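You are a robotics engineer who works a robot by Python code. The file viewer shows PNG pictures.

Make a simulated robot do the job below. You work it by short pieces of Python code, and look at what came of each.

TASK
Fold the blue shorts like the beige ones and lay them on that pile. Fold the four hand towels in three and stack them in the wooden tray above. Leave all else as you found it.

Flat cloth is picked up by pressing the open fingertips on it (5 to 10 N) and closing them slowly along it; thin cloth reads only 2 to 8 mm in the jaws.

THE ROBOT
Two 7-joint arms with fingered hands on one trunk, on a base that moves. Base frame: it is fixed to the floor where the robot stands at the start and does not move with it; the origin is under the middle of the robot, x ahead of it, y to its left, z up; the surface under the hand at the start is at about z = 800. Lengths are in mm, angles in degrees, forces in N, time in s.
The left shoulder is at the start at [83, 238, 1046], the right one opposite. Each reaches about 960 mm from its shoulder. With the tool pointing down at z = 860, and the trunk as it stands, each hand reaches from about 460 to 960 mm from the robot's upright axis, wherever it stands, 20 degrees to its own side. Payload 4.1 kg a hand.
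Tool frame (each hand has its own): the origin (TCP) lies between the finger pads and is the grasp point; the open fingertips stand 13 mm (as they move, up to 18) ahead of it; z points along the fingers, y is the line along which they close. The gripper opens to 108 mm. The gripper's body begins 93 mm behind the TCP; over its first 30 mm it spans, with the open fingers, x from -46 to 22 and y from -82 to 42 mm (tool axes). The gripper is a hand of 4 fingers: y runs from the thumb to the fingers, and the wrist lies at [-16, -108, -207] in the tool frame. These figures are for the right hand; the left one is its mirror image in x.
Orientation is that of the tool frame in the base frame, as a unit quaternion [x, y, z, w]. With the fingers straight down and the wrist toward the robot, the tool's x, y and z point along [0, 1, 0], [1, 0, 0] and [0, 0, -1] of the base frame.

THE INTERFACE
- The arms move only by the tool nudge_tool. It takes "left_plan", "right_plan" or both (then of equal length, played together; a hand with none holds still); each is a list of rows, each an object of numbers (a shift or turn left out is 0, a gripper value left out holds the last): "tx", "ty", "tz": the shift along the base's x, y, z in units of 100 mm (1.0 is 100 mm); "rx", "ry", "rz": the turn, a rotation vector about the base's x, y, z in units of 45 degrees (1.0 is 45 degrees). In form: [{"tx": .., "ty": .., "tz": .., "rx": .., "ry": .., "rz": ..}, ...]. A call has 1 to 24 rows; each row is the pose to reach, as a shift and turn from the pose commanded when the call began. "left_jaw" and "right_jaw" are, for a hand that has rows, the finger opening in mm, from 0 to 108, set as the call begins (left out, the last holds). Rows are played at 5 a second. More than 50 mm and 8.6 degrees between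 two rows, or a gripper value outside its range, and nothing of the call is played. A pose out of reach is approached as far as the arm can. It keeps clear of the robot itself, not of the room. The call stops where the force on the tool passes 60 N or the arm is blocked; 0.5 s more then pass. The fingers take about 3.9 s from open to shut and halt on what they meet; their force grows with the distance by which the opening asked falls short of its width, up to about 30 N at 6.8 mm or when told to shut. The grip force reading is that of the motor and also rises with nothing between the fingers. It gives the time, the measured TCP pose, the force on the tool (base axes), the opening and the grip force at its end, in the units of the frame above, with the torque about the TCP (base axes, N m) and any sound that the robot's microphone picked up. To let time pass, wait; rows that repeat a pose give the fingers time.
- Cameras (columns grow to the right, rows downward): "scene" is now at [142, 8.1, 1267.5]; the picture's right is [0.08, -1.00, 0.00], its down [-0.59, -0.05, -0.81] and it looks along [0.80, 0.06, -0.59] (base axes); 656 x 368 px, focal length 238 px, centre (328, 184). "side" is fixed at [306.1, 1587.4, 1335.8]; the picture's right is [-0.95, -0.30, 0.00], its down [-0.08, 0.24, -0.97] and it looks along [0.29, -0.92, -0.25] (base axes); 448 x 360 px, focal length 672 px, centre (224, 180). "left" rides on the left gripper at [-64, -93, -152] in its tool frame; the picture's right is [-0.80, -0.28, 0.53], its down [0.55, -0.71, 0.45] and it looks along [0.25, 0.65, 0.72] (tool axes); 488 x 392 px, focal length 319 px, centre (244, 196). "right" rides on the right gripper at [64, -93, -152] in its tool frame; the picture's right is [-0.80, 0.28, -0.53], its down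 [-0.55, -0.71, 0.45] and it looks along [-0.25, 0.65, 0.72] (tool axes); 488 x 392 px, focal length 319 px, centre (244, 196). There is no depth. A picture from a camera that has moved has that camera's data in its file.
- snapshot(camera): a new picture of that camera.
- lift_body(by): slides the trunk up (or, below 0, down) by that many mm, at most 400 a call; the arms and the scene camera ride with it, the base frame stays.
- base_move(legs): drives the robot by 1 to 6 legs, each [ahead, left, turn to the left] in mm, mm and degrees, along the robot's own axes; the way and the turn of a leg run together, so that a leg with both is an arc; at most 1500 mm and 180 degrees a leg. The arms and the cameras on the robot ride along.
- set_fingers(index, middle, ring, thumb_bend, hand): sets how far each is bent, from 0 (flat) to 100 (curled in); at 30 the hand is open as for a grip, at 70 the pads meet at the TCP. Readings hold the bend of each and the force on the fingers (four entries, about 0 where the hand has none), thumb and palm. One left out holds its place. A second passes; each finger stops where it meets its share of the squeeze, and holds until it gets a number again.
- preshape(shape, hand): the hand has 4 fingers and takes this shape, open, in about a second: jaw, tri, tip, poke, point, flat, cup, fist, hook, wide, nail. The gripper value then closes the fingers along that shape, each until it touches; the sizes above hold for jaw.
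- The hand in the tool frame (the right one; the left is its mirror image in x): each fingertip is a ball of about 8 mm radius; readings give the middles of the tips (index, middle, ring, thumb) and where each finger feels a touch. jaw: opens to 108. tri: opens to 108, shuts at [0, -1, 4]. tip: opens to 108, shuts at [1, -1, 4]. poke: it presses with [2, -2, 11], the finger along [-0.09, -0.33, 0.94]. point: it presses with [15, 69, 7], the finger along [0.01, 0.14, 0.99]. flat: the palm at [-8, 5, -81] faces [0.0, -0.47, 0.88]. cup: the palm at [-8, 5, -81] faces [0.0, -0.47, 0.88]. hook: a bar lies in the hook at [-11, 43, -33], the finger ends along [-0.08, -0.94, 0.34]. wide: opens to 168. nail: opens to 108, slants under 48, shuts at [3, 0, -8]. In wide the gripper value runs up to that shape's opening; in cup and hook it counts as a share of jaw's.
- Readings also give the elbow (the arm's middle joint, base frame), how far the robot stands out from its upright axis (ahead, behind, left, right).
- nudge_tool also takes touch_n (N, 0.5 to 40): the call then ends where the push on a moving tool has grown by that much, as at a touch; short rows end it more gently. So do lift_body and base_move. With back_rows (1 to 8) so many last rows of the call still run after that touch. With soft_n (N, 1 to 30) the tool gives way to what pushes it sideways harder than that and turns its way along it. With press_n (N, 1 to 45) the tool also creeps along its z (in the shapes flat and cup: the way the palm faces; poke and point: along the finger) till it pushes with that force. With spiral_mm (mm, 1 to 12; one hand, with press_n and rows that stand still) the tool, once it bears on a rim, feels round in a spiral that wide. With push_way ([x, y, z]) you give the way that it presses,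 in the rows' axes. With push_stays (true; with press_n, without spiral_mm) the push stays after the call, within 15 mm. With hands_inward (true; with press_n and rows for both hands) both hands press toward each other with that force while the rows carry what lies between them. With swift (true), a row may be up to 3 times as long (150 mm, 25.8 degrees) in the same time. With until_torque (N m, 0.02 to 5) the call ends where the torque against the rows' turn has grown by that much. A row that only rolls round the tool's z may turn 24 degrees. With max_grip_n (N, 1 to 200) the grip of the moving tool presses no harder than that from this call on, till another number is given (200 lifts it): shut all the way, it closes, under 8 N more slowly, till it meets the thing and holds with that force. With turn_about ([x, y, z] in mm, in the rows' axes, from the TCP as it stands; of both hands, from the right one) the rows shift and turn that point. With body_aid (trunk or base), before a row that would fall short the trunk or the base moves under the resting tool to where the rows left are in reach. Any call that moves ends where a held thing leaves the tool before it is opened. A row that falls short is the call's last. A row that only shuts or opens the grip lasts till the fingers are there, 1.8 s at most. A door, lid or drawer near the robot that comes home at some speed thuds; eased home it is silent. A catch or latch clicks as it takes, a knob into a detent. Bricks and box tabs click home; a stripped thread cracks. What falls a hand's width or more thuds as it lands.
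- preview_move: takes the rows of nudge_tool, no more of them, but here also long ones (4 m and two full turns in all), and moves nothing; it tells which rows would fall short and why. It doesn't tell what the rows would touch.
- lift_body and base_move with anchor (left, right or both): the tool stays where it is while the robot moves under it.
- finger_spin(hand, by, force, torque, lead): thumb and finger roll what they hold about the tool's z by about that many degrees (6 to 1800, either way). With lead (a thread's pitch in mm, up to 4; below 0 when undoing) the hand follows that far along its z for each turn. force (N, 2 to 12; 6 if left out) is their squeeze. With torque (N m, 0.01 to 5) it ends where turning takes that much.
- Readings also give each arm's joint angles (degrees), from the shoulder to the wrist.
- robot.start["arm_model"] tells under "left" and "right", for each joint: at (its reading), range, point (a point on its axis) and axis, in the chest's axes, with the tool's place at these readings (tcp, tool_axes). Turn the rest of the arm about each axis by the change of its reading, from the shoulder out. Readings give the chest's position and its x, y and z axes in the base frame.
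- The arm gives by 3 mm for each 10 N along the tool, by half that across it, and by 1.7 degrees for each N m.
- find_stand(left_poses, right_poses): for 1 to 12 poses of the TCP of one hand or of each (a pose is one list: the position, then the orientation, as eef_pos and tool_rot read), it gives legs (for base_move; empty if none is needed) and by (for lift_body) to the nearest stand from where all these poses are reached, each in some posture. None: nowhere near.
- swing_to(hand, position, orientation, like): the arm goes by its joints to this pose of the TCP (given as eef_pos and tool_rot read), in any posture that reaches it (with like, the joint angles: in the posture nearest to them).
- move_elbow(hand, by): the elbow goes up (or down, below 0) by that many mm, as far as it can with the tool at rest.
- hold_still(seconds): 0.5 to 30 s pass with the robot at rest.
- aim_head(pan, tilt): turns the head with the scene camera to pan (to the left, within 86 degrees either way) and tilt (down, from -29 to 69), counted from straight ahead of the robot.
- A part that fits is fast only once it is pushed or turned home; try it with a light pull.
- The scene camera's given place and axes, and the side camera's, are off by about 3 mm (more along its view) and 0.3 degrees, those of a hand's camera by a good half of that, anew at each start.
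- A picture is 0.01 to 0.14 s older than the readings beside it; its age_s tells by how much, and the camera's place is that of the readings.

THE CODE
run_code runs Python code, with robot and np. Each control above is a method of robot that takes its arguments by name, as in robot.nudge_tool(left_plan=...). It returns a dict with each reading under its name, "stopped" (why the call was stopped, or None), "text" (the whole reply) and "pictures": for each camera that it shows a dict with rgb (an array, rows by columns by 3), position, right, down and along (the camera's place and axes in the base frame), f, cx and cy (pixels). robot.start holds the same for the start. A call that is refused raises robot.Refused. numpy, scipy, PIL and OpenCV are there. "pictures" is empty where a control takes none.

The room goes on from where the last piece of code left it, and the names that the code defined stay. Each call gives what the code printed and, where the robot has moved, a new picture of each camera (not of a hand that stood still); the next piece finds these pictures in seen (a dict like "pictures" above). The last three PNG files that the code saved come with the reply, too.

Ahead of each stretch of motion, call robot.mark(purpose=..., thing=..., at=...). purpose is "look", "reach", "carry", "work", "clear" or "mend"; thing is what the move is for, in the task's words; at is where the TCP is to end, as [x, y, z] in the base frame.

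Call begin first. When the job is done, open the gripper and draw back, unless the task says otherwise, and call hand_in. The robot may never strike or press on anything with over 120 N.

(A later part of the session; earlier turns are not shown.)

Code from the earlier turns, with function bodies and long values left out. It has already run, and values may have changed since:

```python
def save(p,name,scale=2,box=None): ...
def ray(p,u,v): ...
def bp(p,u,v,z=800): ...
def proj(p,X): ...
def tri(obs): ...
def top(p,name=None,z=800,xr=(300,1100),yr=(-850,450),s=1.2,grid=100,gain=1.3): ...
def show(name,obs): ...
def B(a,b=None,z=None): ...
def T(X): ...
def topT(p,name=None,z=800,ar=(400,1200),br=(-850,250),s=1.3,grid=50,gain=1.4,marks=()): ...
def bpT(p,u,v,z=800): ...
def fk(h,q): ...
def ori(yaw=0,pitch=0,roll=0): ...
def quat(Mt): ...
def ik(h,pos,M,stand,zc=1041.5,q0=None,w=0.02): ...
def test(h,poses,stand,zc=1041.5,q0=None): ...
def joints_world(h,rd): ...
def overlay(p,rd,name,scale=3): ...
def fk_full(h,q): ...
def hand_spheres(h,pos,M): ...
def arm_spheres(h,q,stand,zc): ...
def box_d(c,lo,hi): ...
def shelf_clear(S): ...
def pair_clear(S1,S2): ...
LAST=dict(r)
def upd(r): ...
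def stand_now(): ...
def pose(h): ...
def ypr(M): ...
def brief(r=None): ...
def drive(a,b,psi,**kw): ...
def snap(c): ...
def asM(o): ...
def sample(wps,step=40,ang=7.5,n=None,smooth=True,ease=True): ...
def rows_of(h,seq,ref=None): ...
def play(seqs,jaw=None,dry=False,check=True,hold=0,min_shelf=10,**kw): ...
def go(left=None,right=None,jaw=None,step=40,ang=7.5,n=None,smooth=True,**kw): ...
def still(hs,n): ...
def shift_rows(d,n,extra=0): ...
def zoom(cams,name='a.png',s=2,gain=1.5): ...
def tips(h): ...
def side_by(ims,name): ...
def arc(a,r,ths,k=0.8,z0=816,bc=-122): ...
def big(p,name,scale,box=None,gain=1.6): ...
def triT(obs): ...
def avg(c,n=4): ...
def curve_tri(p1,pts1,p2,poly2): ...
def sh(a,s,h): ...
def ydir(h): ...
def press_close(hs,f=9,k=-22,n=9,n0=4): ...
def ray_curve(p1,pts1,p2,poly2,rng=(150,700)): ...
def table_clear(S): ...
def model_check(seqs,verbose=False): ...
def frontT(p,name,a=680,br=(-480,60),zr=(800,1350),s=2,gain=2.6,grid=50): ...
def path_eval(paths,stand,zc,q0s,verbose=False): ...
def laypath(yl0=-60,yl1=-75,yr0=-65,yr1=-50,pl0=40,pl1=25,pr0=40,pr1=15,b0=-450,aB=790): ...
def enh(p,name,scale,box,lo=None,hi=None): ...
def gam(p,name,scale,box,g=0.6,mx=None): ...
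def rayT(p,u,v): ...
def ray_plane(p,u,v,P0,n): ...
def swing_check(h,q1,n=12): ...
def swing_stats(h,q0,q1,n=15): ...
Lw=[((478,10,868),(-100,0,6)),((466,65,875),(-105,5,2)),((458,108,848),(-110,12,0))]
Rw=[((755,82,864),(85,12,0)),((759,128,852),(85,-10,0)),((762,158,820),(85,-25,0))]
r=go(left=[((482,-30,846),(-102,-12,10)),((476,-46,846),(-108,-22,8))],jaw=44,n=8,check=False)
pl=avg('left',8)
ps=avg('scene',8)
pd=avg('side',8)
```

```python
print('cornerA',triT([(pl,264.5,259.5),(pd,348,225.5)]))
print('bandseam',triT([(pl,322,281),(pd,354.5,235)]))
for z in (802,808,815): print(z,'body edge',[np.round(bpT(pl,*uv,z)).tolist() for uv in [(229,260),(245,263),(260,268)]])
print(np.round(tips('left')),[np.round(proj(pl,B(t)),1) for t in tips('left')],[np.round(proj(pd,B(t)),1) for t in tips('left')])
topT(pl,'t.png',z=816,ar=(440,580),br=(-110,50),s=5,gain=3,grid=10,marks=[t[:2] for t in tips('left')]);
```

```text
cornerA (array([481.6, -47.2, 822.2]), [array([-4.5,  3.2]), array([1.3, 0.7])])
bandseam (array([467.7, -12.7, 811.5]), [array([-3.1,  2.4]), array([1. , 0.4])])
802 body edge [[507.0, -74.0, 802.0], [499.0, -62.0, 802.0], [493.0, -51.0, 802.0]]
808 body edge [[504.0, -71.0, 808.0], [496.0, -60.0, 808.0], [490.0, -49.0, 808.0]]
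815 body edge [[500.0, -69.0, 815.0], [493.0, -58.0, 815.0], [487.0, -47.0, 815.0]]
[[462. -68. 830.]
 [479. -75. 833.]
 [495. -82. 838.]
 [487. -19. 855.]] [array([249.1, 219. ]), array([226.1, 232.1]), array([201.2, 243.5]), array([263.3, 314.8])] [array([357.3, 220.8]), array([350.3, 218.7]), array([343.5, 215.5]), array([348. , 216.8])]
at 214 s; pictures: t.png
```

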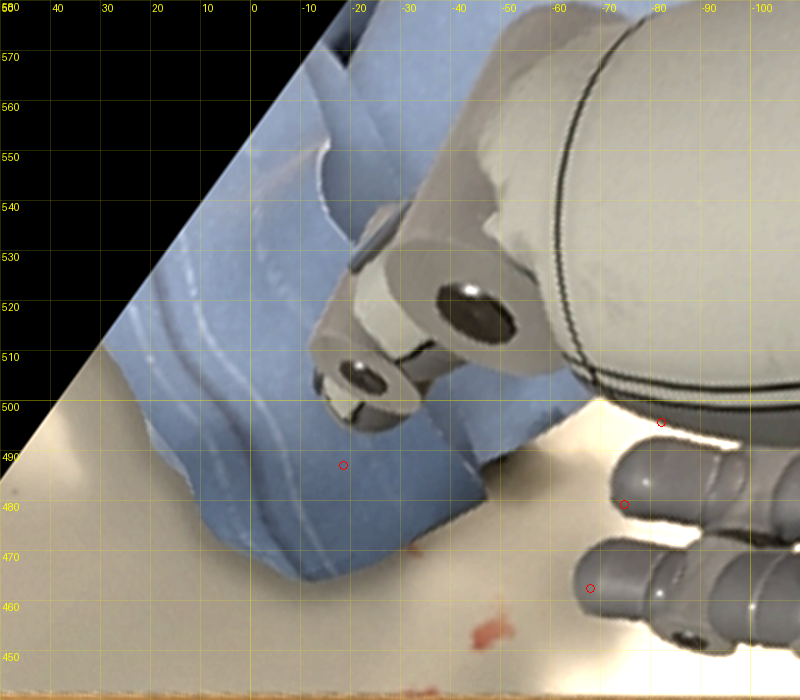

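```python
r=go(left=[((481,-38,828),(-106,-14,8)),((484,-30,821),(-105,-8,7))],jaw=52,n=4,check=False);brief(r);print(np.round(tips('left')))
pl0=snap('left')
r=upd(robot.nudge_tool(left_plan=shift_rows([2.5,9,-2],9,2),left_jaw=0));brief(r);print(r['left_fingertips'])
pl=avg('left',6);pd=avg('side',6)
side_by([gam(pl0,None,3.5,(190,180,360,360)),gam(pl,None,3.5,(190,180,360,360)),gam(pd,None,8,(310,205,370,255))],'h.png')
```

```text
stopped: None | t 216.3 {}
left [483.5 -29.7 821. ] ypr [-105.2   -8.2    6.9] F [-0.1 -0.5 -0.4] gap 50.8 grip 0.0 ff [0.0, 0.1, 0.0, 0.0, 0.0, 0.1] q [ 103.   23. -104.  124.   81.  -27.   -9.]
right [751.8  48.8 832.3] ypr [85.7 29.8  0.2] F [1.5 1.1 0.8] gap 0.0 grip 30.2 ff [0.0, 0.0, 0.1, 0.1, 0.0, 0.1] q [ 55.  70. -68. 108. 121. -14. -45.]
stand [ 84.2 -63.8  25.3] 1121.7
[[468. -59. 812.]
 [486. -65. 814.]
 [502. -70. 819.]
 [495.   3. 823.]]
stopped: None | t 219.0 {}
left [486.2 -20.5 819. ] ypr [-105.2   -8.2    6.9] F [ 0.1 -2.4 -0.3] gap 0.0 grip 30.3 ff [0.1, 0.0, 0.0, 0.0, 0.0, 0.1] q [ 103.   24. -105.  124.   82.  -27.  -11.]
right [751.8  48.8 832.3] ypr [85.7 29.8  0.2] F [1.3 1.  0.7] gap 0.0 grip 30.1 ff [0.0, 0.0, 0.0, 0.0, 0.0, 0.0] q [ 55.  70. -68. 108. 121. -14. -45.]
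stand [ 84.2 -63.8  25.3] 1121.7
[[-9.6, 4.2, 4.9], [6.1, 5.0, 4.6], [28.0, 0.7, -0.1], [-0.9, -7.4, 4.2]]
at 219 s; pictures: scene, left, side, h.png
```

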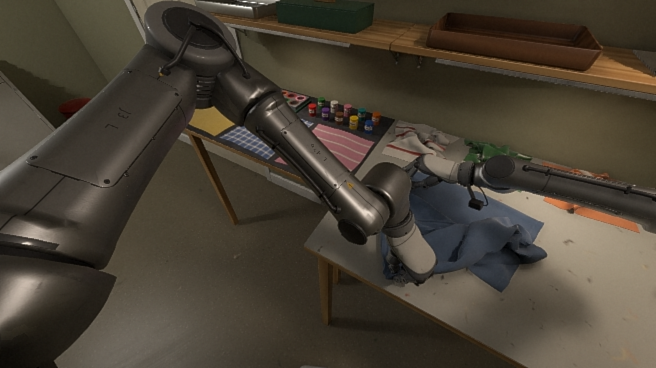

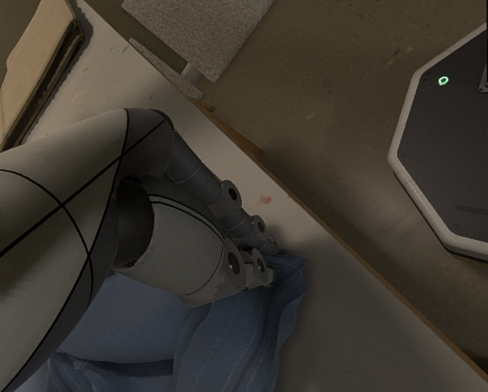

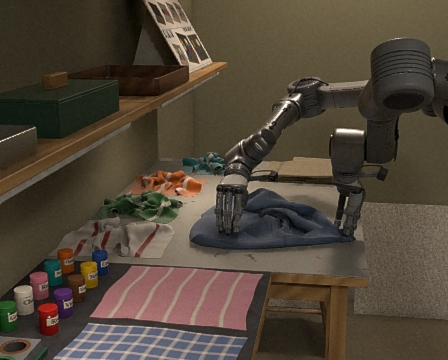

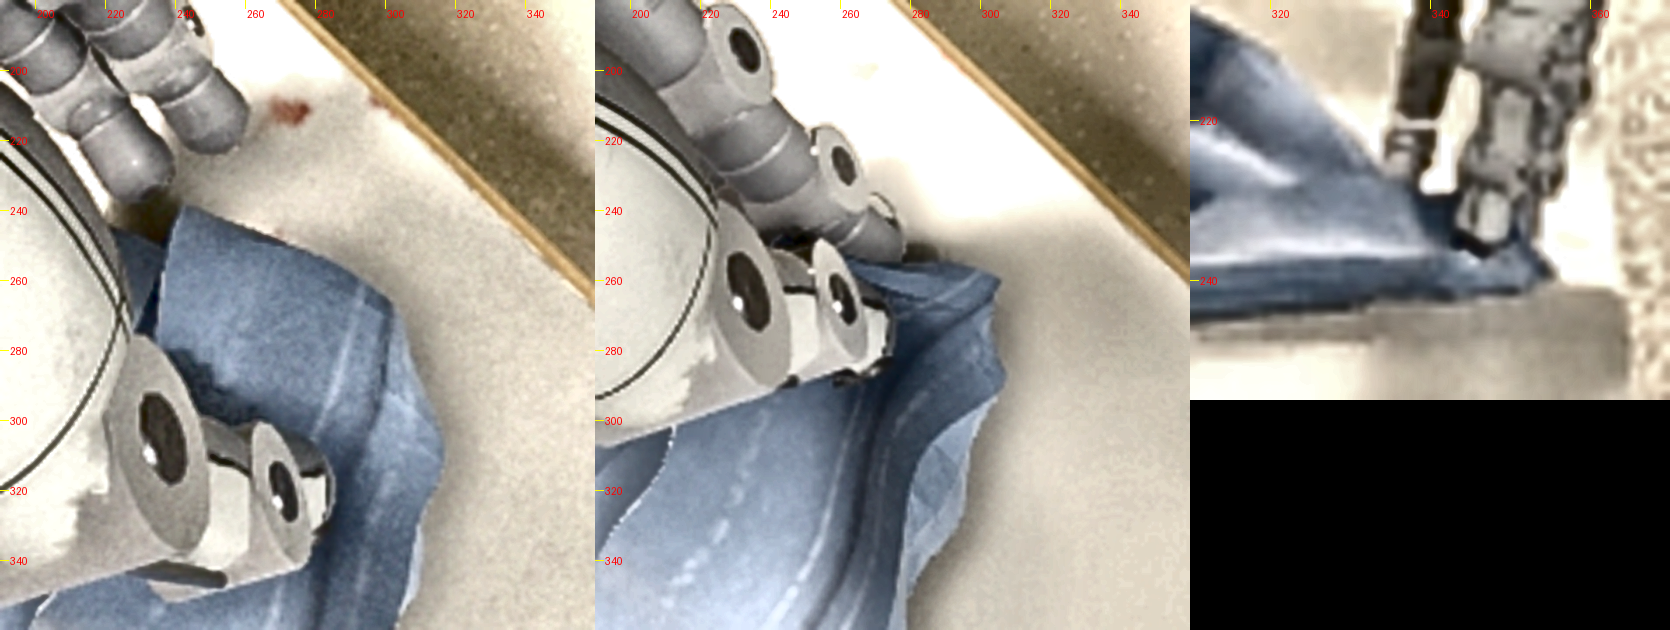

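```python
robot.mark(purpose='work',thing='blue shorts, uncurl the waistband',at=B(762,158,820).tolist())
Lw=[((480,12,866),(-108,-2,4)),((467,65,878),(-112,5,2)),((458,108,850),(-116,14,0))]
Rw=[((755,82,864),(85,12,0)),((759,128,852),(85,-10,0)),((762,158,820),(85,-25,0))]
r=go(left=Lw,right=Rw,n=12);brief(r);print(r['left_fingertips'],r['right_fingertips'])
pl=avg('left',4);pr=avg('right',4);ps=avg('scene',4);pd=avg('side',4)
side_by([gam(ps,None,4,(330,140,560,310)),gam(pd,None,4,(170,170,380,290))],'s.png')
zoom(['left','right'],'h.png',1.6,2)
```

```text
12 rows {'shelf': 76, 'pair': 79, 'table': 121, 'err': 0} reach ok
stopped: None | t 222.8 {}
left [457.7 107.9 850.1] ypr [-115.7   14.    -0. ] F [ 1.   0.5 -2.5] gap 0.0 grip 30.2 ff [0.0, 0.0, 0.0, 0.0, 0.0, 0.0] q [ 80.  45. -81. 115. 134. -56. -74.]
right [761.2 159.4 820.1] ypr [ 85.  -25.2   0. ] F [-1.2  2.2  0.1] gap 0.0 grip 29.8 ff [0.1, 0.0, 0.0, 0.0, 0.0, 0.0] q [ 100.   32. -113.   78.  117.  -46.   -6.]
stand [ 84.2 -63.8  25.3] 1125.6
[[-9.6, 4.2, 4.9], [7.0, 4.4, 4.6], [27.9, -0.2, -0.3], [-0.9, -7.4, 4.2]] [[10.0, 2.9, 4.4], [-10.4, 0.2, 4.0], [-27.4, 0.0, 0.6], [1.6, -5.2, 2.7]]
at 223 s; pictures: scene, right, left, side, s.png, h.png
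```

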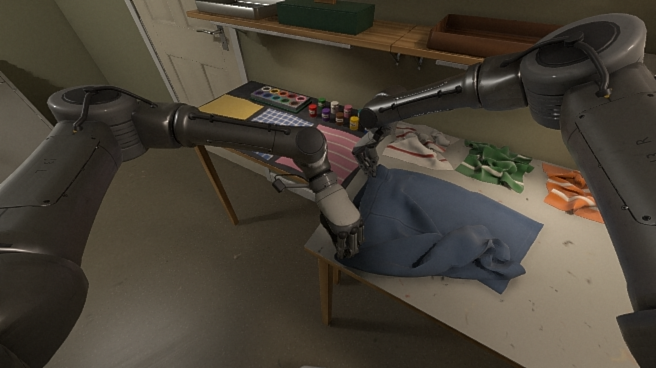

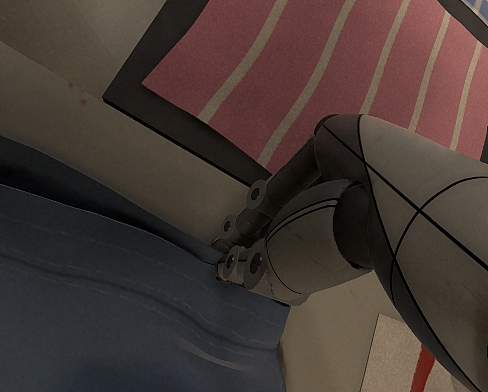

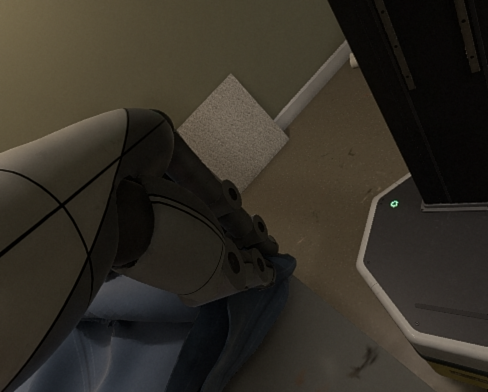

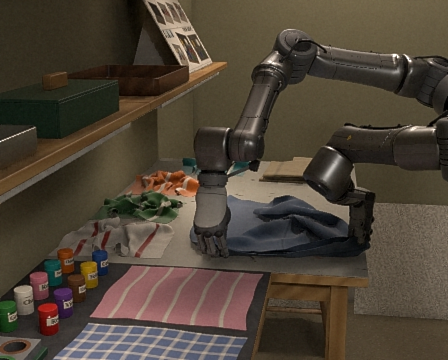

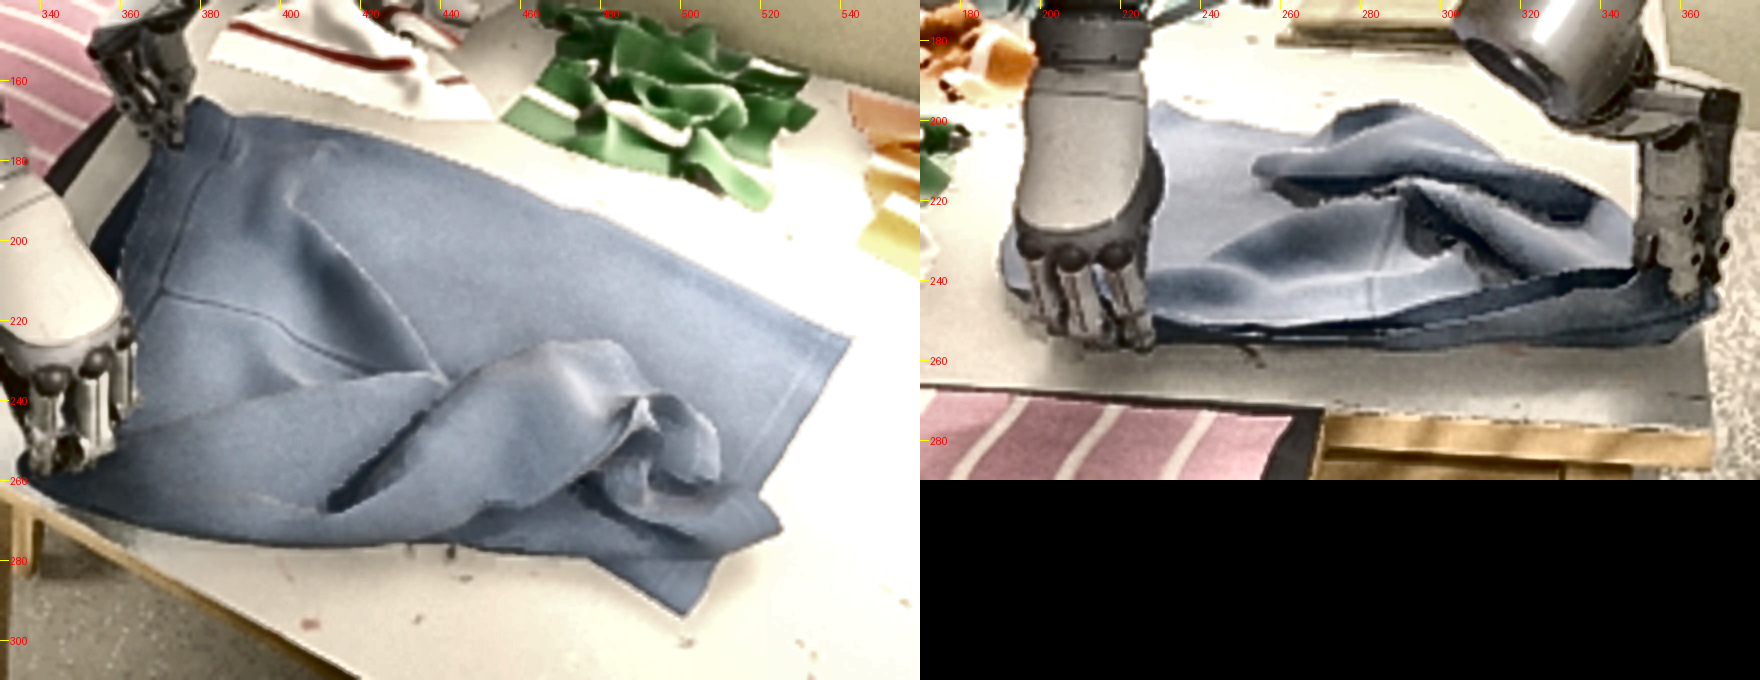

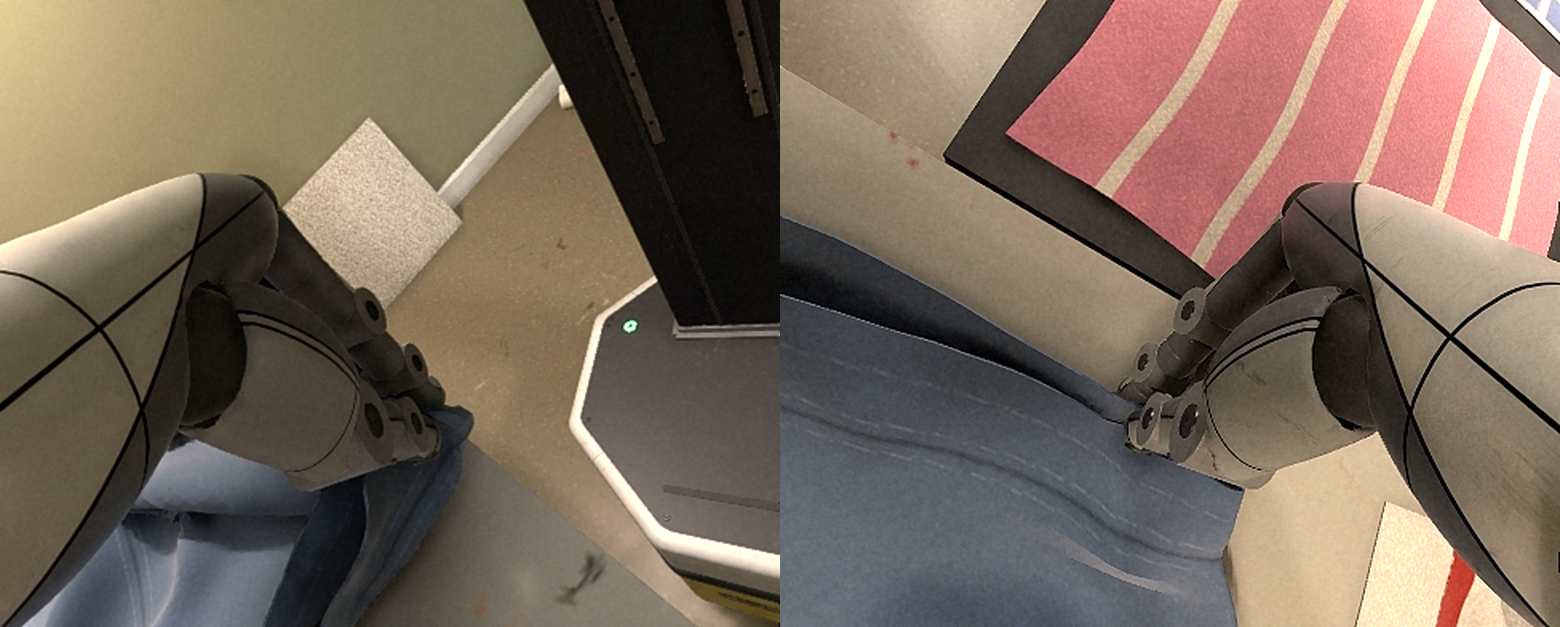

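```python
robot.mark(purpose='clear',thing='blue shorts, far waist corner',at=B(770,-60,980).tolist())
r=go(right=[((762,172,824),(85,-20,0))],jaw=26,n=4,check=False)
r=go(right=[((764,165,875),(85,-10,0)),((770,-40,985),(80,0,0))],n=8,jaw=40);brief(r)
pl=avg('left',4);pr=avg('right',6);ps=avg('scene',6);pd=avg('side',6)
side_by([topT(ps,None,z=805,ar=(440,900),br=(-100,230),s=2.2,gain=2.2,grid=20),topT(pr,None,z=805,ar=(440,900),br=(-100,230),s=2.2,gain=2.6,grid=20)],'t.png')
gam(pd,'d.png',6,(170,190,380,280));
```

```text
9 rows {'shelf': 63, 'pair': 125, 'table': 135, 'err': 0} reach ok
stopped: None | t 227.3 {}
left [458.7 107.6 850.1] ypr [-115.7   14.    -0. ] F [-0.1 -0.7  0. ] gap 0.0 grip 30.0 ff [0.1, 0.0, 0.0, 0.0, 0.0, 0.1] q [ 80.  45. -81. 115. 134. -57. -74.]
right [769.7 -41.  985.5] ypr [80.1  0.1  0.1] F [-0.1  1.2 -0.5] gap 38.0 grip 0.0 ff [0.0, 0.1, 0.0, 0.0, 0.0, 0.1] q [ 110.   79. -111.  112.  119.  -35.  -16.]
stand [ 84.2 -63.8  25.3] 1121.4
at 227 s; pictures: scene, right, side, t.png, d.png
```

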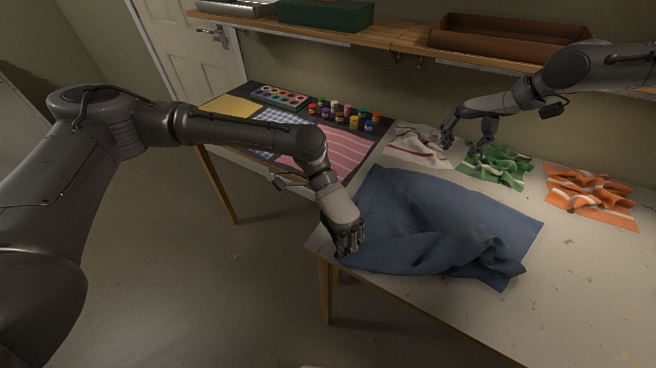

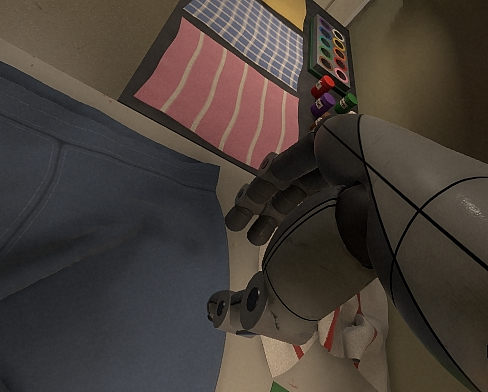

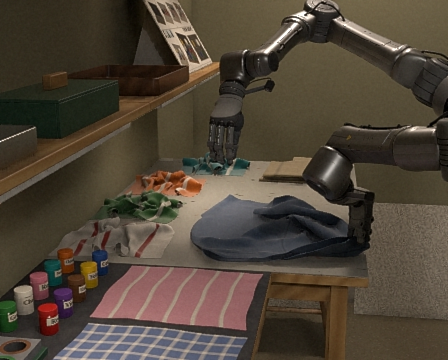

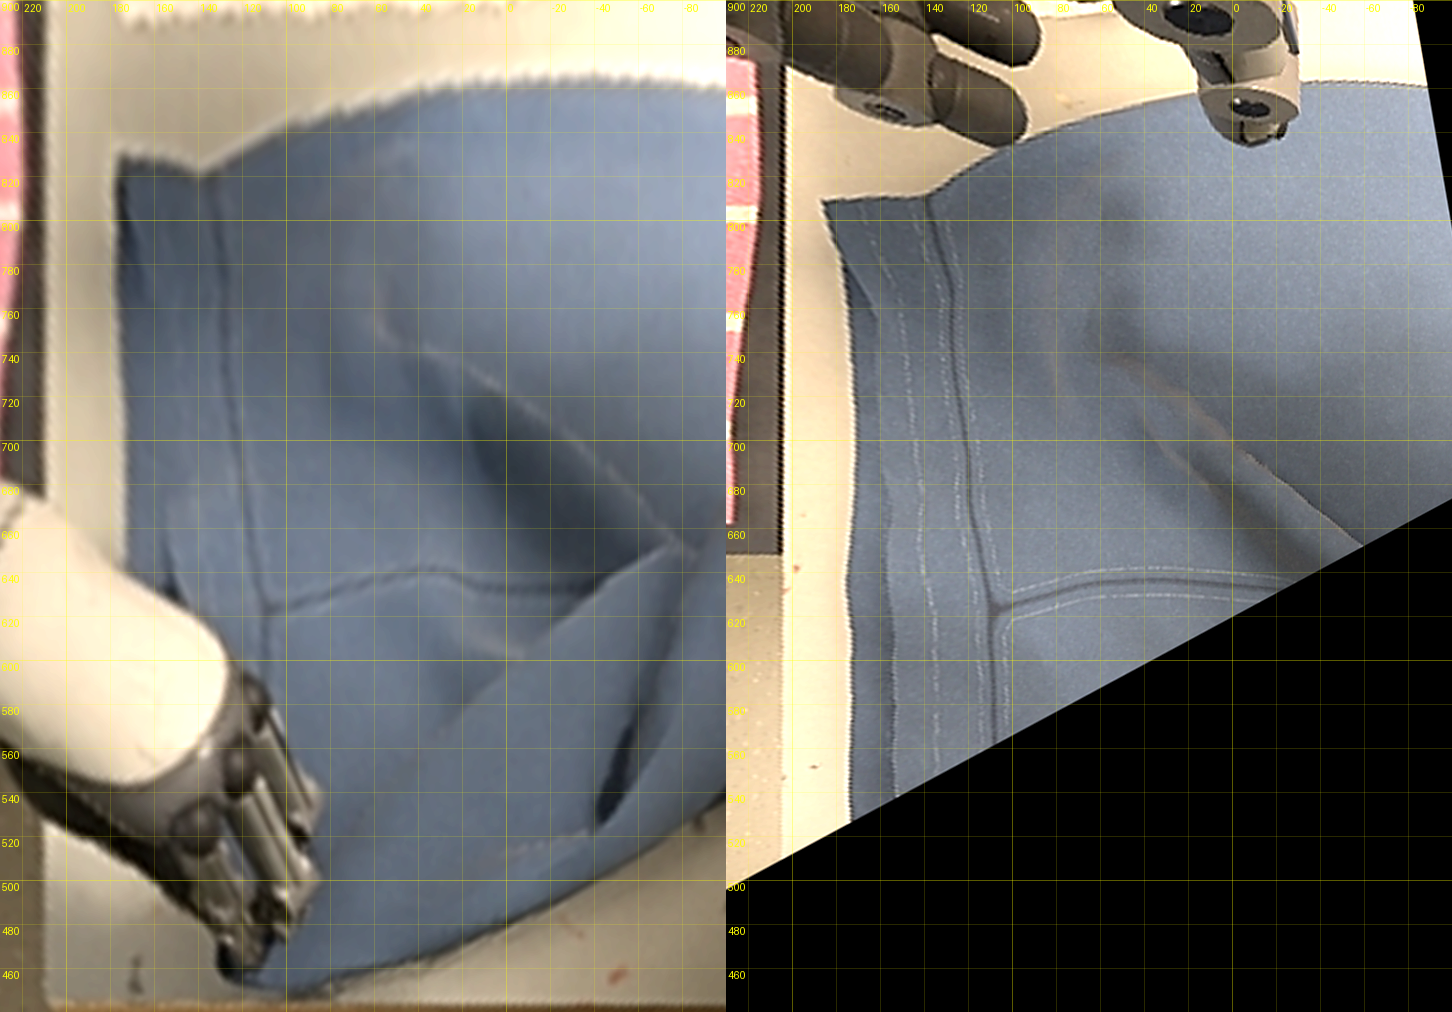

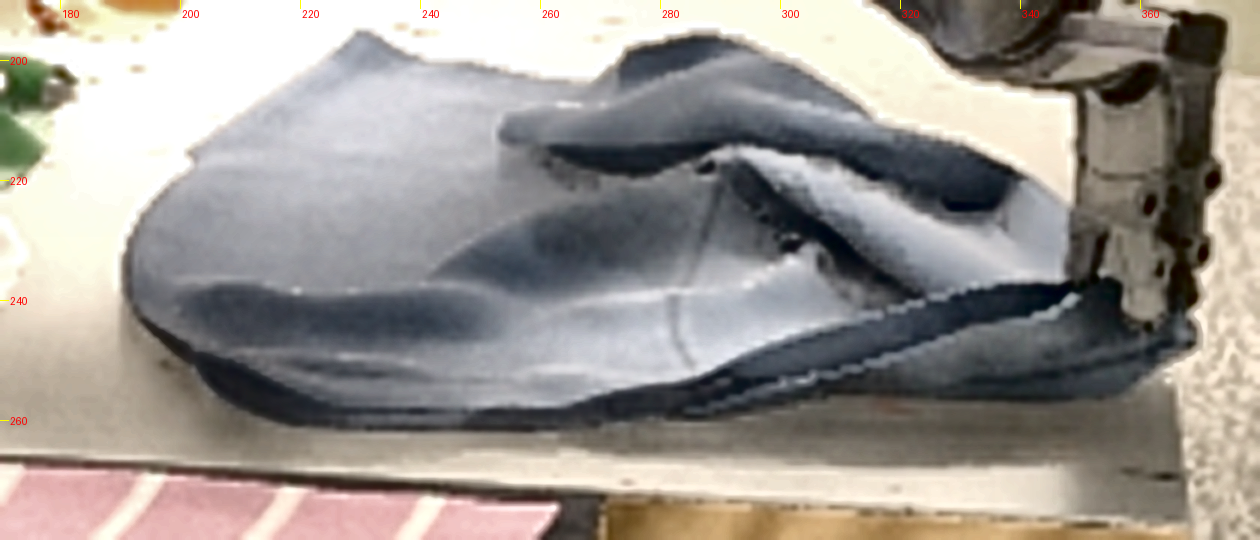

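```python
Lw=[((535,95,905),(-75,5,0)),((620,100,958),(-25,0,0)),((705,125,905),(15,-8,0)),((770,143,842),(36,-16,0)),((786,149,823),(38,-20,0))]
robot.mark(purpose='work',thing='blue shorts, fold the waistband in half',at=B(786,149,823).tolist())
r=go(left=Lw,ang=7.8);brief(r);print(r['left_fingertips'])
pl=avg('left',4);pr=avg('right',6);ps=avg('scene',6);pd=avg('side',6)
side_by([topT(pl,None,z=808,ar=(540,900),br=(-60,230),s=2.6,gain=2.4,grid=20),topT(pr,None,z=808,ar=(540,900),br=(-60,230),s=2.6,gain=2.6,grid=20)],'t.png')
side_by([gam(ps,None,4,(330,140,560,310)),gam(pd,None,4,(170,170,380,290))],'s.png')
```

```text
21 rows {'shelf': 86, 'pair': 39, 'table': 131, 'err': 0} reach ok
stopped: None | t 233.2 {}
left [785.4 149.3 822.4] ypr [ 37.7 -20.1  -0.1] F [ 2.9 -0.7 -0.8] gap 0.0 grip 30.4 ff [0.0, 0.0, 0.0, 0.0, 0.0, 0.0] q [ 87.  11. -84.  62.  74. -75.  83.]
right [769.9 -41.  985.2] ypr [80.1  0.1  0.1] F [ 0.6  0.7 -0.2] gap 38.0 grip 0.2 ff [0.1, 0.1, 0.0, 0.0, 0.0, 0.0] q [ 110.   79. -111.  112.  119.  -35.  -16.]
stand [ 84.2 -63.8  25.3] 1122.5
[[-9.8, 4.0, 4.9], [7.0, 4.4, 4.6], [27.9, -0.2, -0.3], [-0.9, -7.4, 4.2]]
at 233 s; pictures: scene, left, side, t.png, s.png
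```

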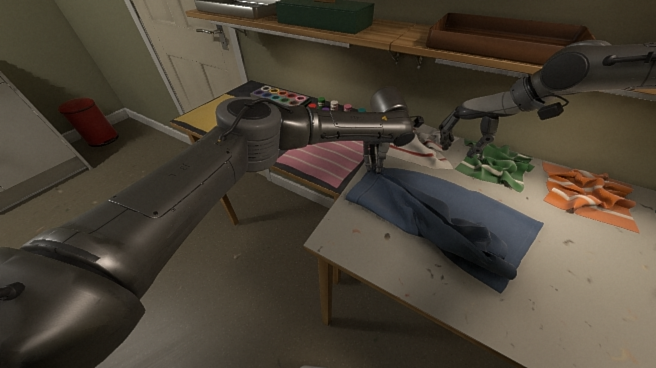

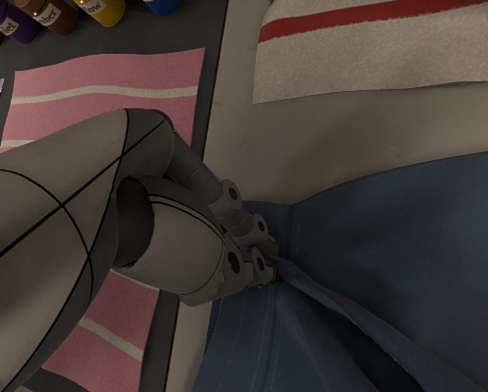

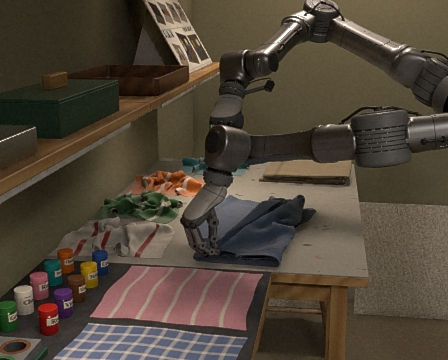

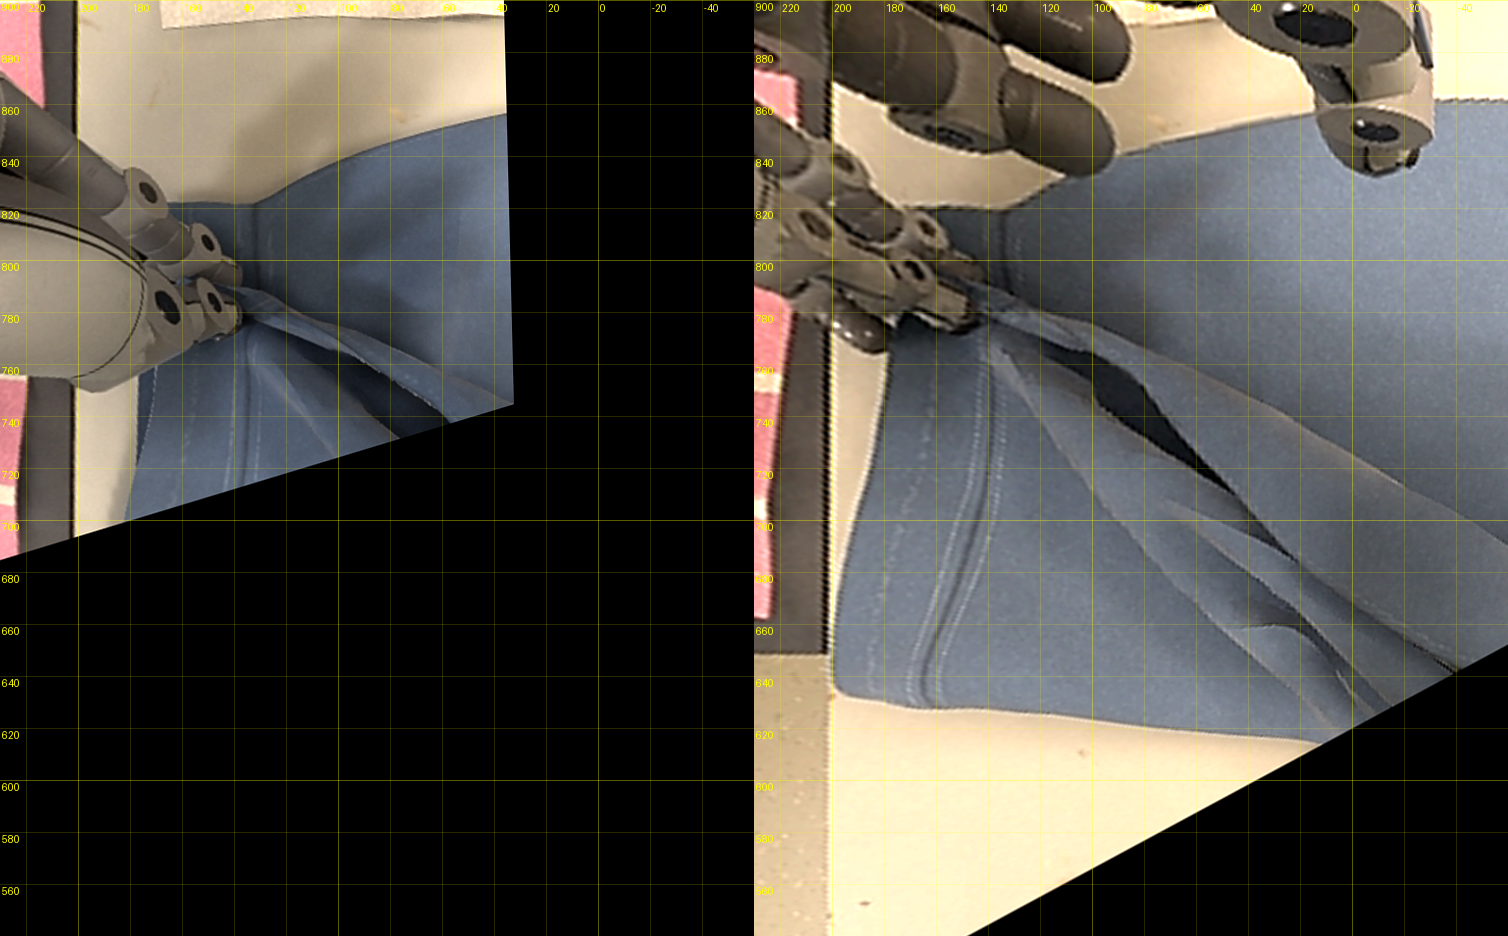

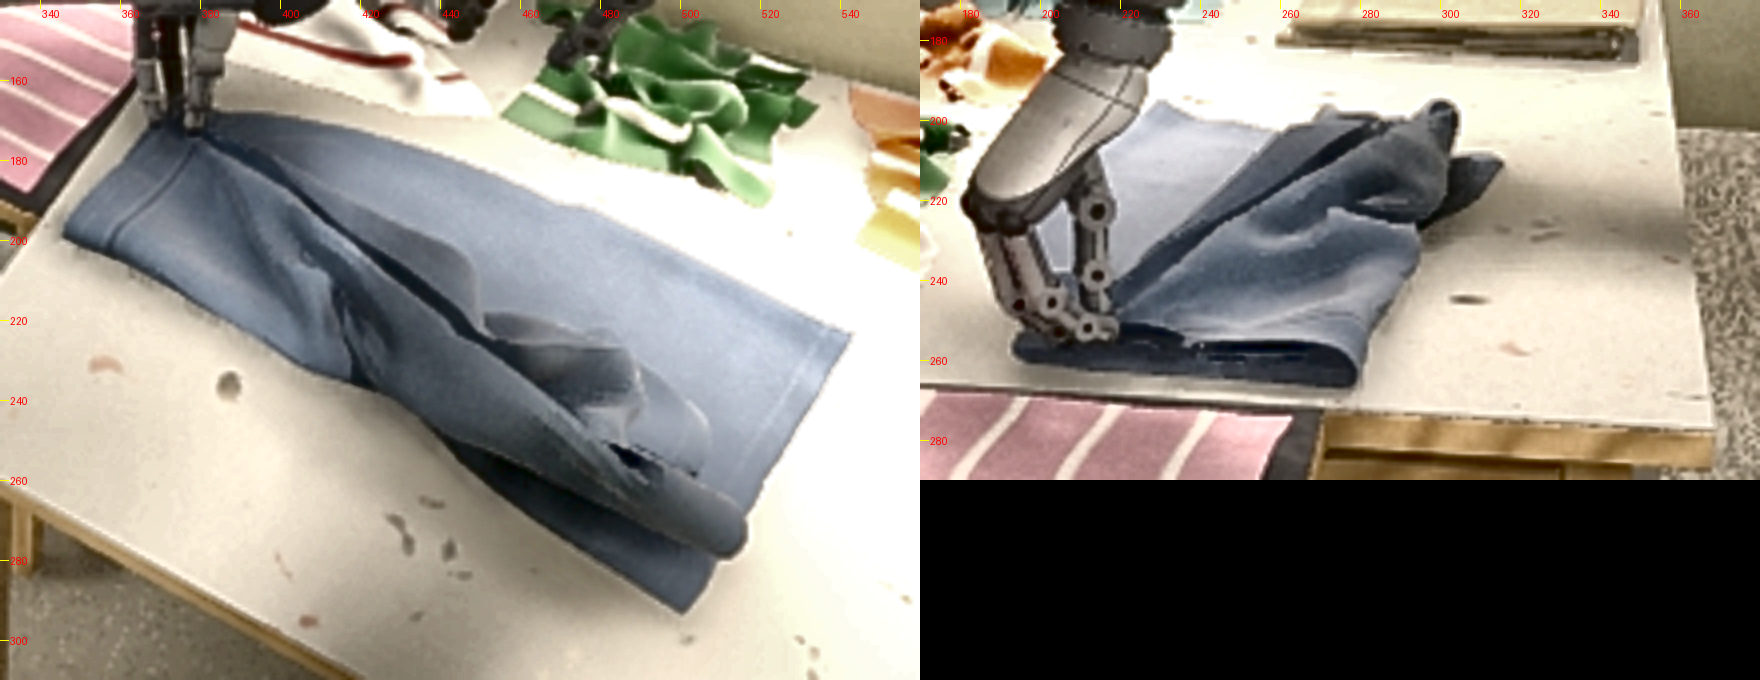

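```python
r=go(left=[((799,146,821),(38,-22,0))],n=3,check=False)
robot.mark(purpose='clear',thing='blue shorts, upper waist corner',at=B(680,150,900).tolist())
r=go(left=[((818,161,822),(38,-22,0))],jaw=24,n=5,check=False)
r=go(left=[((815,163,870),(45,-12,0)),((665,150,905),(65,0,4))],n=8,jaw=48);brief(r)
pl=avg('left',6);pr=avg('right',6);ps=avg('scene',6);pd=avg('side',6)
side_by([topT(pl,None,z=808,ar=(600,880),br=(0,230),s=3.2,gain=2.4,grid=20),topT(pr,None,z=808,ar=(600,880),br=(0,230),s=3.2,gain=2.6,grid=20)],'t.png')
gam(pd,'d.png',9,(180,215,310,280));
```

```text
8 rows {'shelf': 75, 'pair': 18, 'table': 171, 'err': 0} reach ok
stopped: None | t 239.4 {}
left [665.  149.6 904.2] ypr [64.9 -0.1  3.6] F [ 0.4  0.6 -0.1] gap 47.0 grip 0.1 ff [0.0, 0.0, 0.0, 0.0, 0.0, 0.0] q [  98.   21.  -91.  101.   74. -100.  138.]
right [770.1 -41.  985.1] ypr [80.1  0.1  0.1] F [-0.8  1.2  0.8] gap 38.0 grip 0.0 ff [0.0, 0.0, 0.0, 0.0, 0.0, 0.0] q [ 110.   79. -112.  112.  120.  -35.  -16.]
stand [ 84.2 -63.8  25.3] 1121.1
at 239 s; pictures: scene, left, side, t.png, d.png
```

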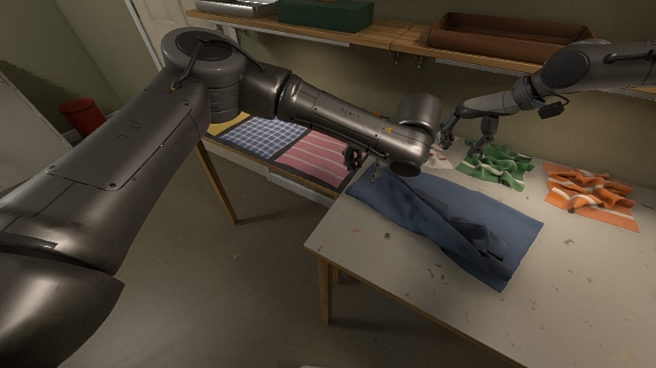

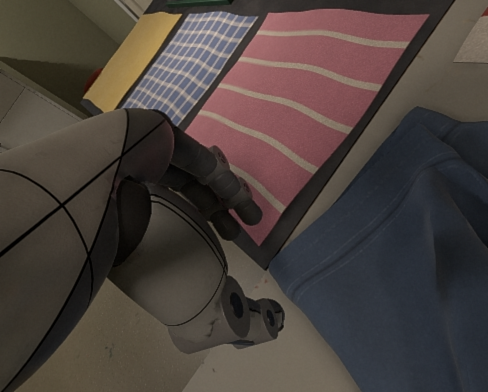

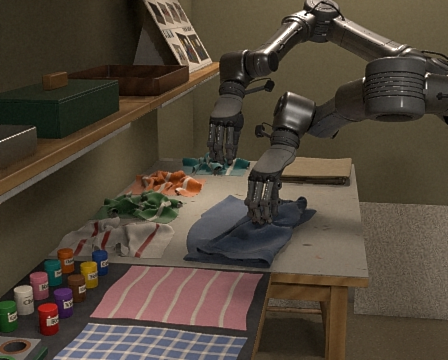

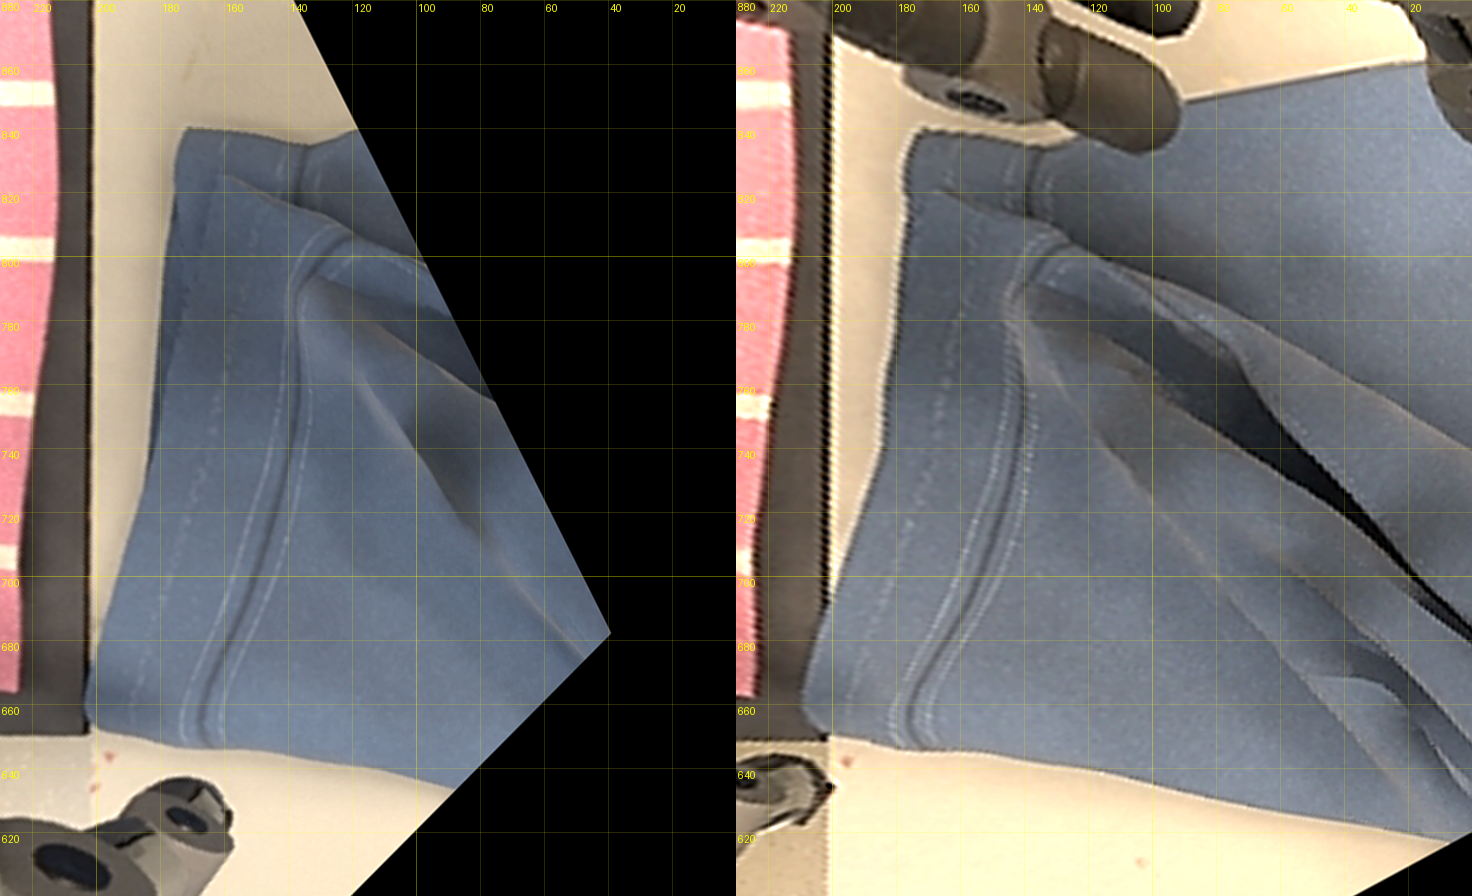

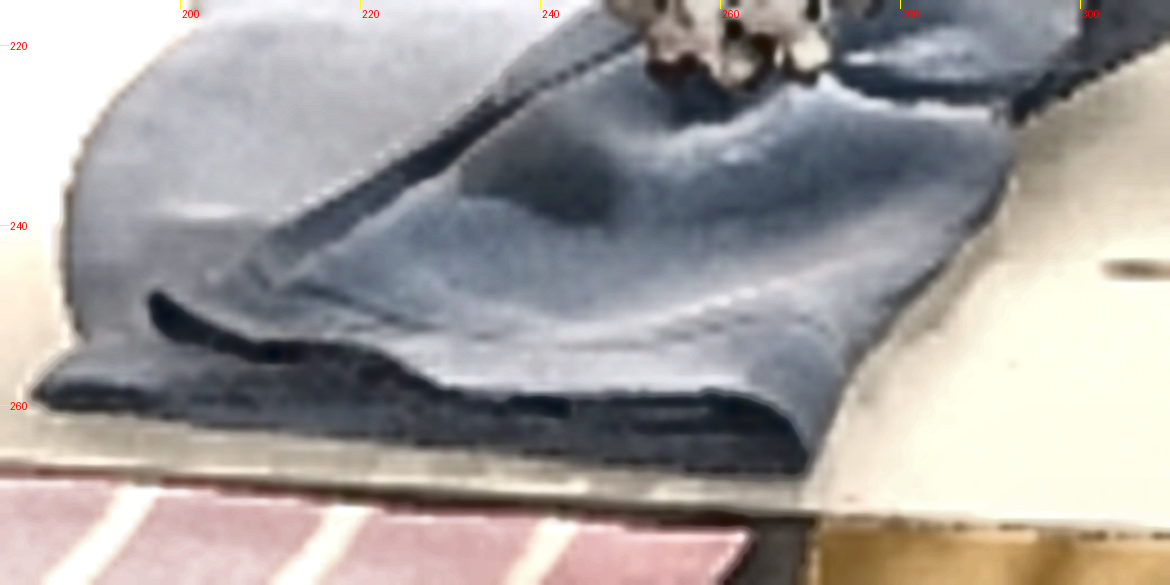

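```python
def gp(thumb,yaw,gap):
    """TCP (a,b) that puts the thumb tip at `thumb`"""
    y=np.array([np.cos(np.radians(yaw)),np.sin(np.radians(yaw))]);return np.array(thumb)+y*(gap/2+8)
GL=gp((664,144),66,42);GR=gp((789,134),101,42);print(GL,GR)
Lw=[((GL[0],GL[1],860),(66,-3,6)),((GL[0],GL[1],817),(66,-4,6))]
Rw=[((GR[0]+5,GR[1]-30,900),(98,-3,-6)),((GR[0],GR[1],817),(101,-4,-6))]
go(left=Lw,right=Rw,dry=True)
for h,w in (('left',Lw),('right',Rw)):
    M=ori(*w[-1][1]);sg=-1 if h=='left' else 1
    print(h,[np.round(np.array(w[-1][0])+M@np.array([sg*t[0],t[1],t[2]])).tolist() for t in [(9,29,4),(-10,30,4.5),(-28,30,0.5),(-2,-28,3)]])
```

```text
[675.8 170.5] [783.5 162.5]
8 rows {'shelf': 42, 'pair': -44, 'table': 119, 'err': 0} reach ok
left [[695.0, 193.0, 810.0], [678.0, 202.0, 811.0], [662.0, 209.0, 817.0], [662.0, 146.0, 816.0]]
right [[770.0, 189.0, 810.0], [788.0, 194.0, 811.0], [805.0, 197.0, 817.0], [791.0, 135.0, 816.0]]
at 239 s; pictures: scene, side
```

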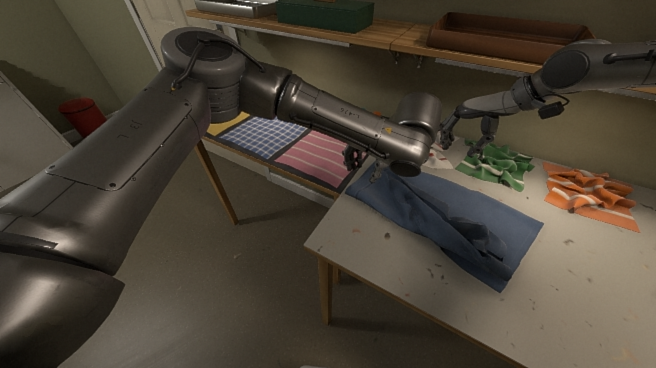

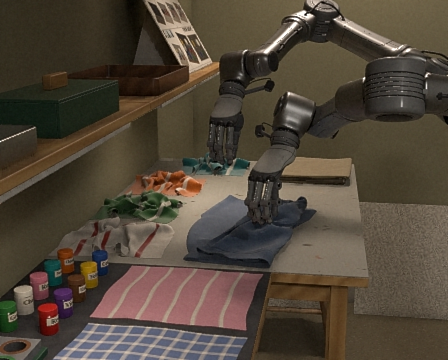

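```python
q0s={h:LAST[h+'_joint angles'] for h in('left','right')};st,zc=stand_now()
for yl,yr,rl,rr in [(66,101,-8,8),(60,106,-8,8),(60,100,-14,10),(55,100,-12,6),(62,104,-14,6)]:
    GL=gp((664,144),yl,42);GR=gp((789,134),yr,42)
    print(yl,yr,rl,rr,path_eval({'left':[((GL[0],GL[1],860),(yl,-4,rl)),((GL[0],GL[1],816),(yl,-4,rl))],'right':[((GR[0],GR[1],860),(yr,-4,rr)),((GR[0],GR[1],816),(yr,-4,rr))]},st,zc,q0s))
```

```text
66 101 -8 8 {'err': 0, 'jm': 25, 'body': 427, 'shelf': 16, 'pair': 28, 'table': 114}
60 106 -8 8 {'err': 0, 'jm': 29, 'body': 427, 'shelf': 13, 'pair': 41, 'table': 114}
60 100 -14 10 {'err': 0, 'jm': 28, 'body': 416, 'shelf': 14, 'pair': 56, 'table': 110}
55 100 -12 6 {'err': 0, 'jm': 33, 'body': 421, 'shelf': 21, 'pair': 45, 'table': 111}
62 104 -14 6 {'err': 0, 'jm': 27, 'body': 415, 'shelf': 18, 'pair': 47, 'table': 110}
at 239 s; pictures: none, as the robot has not moved
```

```python
yl,yr,rl,rr=58,96,-12,5
GL=gp((663,145),yl,46);GR=gp((787,135),yr,42);print(GL,GR)
Lw=[((GL[0]-5,GL[1],865),(yl,-4,rl)),((GL[0],GL[1],819),(yl,-4,rl))]
Rw=[((GR[0]-8,GR[1]-40,885),(yr-3,-4,rr)),((GR[0],GR[1],819),(yr,-4,rr))]
for h,w in (('left',Lw),('right',Rw)):
    M=ori(*w[-1][1]);sg=-1 if h=='left' else 1
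    print(h,[np.round(np.array(w[-1][0])+M@np.array([sg*t[0],t[1],t[2]])).tolist() for t in [(9,30,4),(-10,31,4.5),(-28,31,0.5),(-2,-29,3)]])
Lw=[((668,160,890),(62,-2,-5))]+Lw
Rw=[((770,70,930),(88,-2,3)),((GR[0]-3,GR[1]-2,865),(yr,-4,rr)),Rw[1]]
go(left=Lw,right=Rw,dry=True)
```

```text
[679.4 171.3] [784.  163.8]
left [[704.0, 191.0, 815.0], [689.0, 202.0, 810.0], [673.0, 212.0, 811.0], [662.0, 148.0, 818.0]]
right [[771.0, 192.0, 814.0], [790.0, 195.0, 812.0], [808.0, 197.0, 814.0], [789.0, 135.0, 818.0]]
8 rows {'shelf': 25, 'pair': 30, 'table': 114, 'err': 0} reach ok
at 239 s; pictures: scene, side
```

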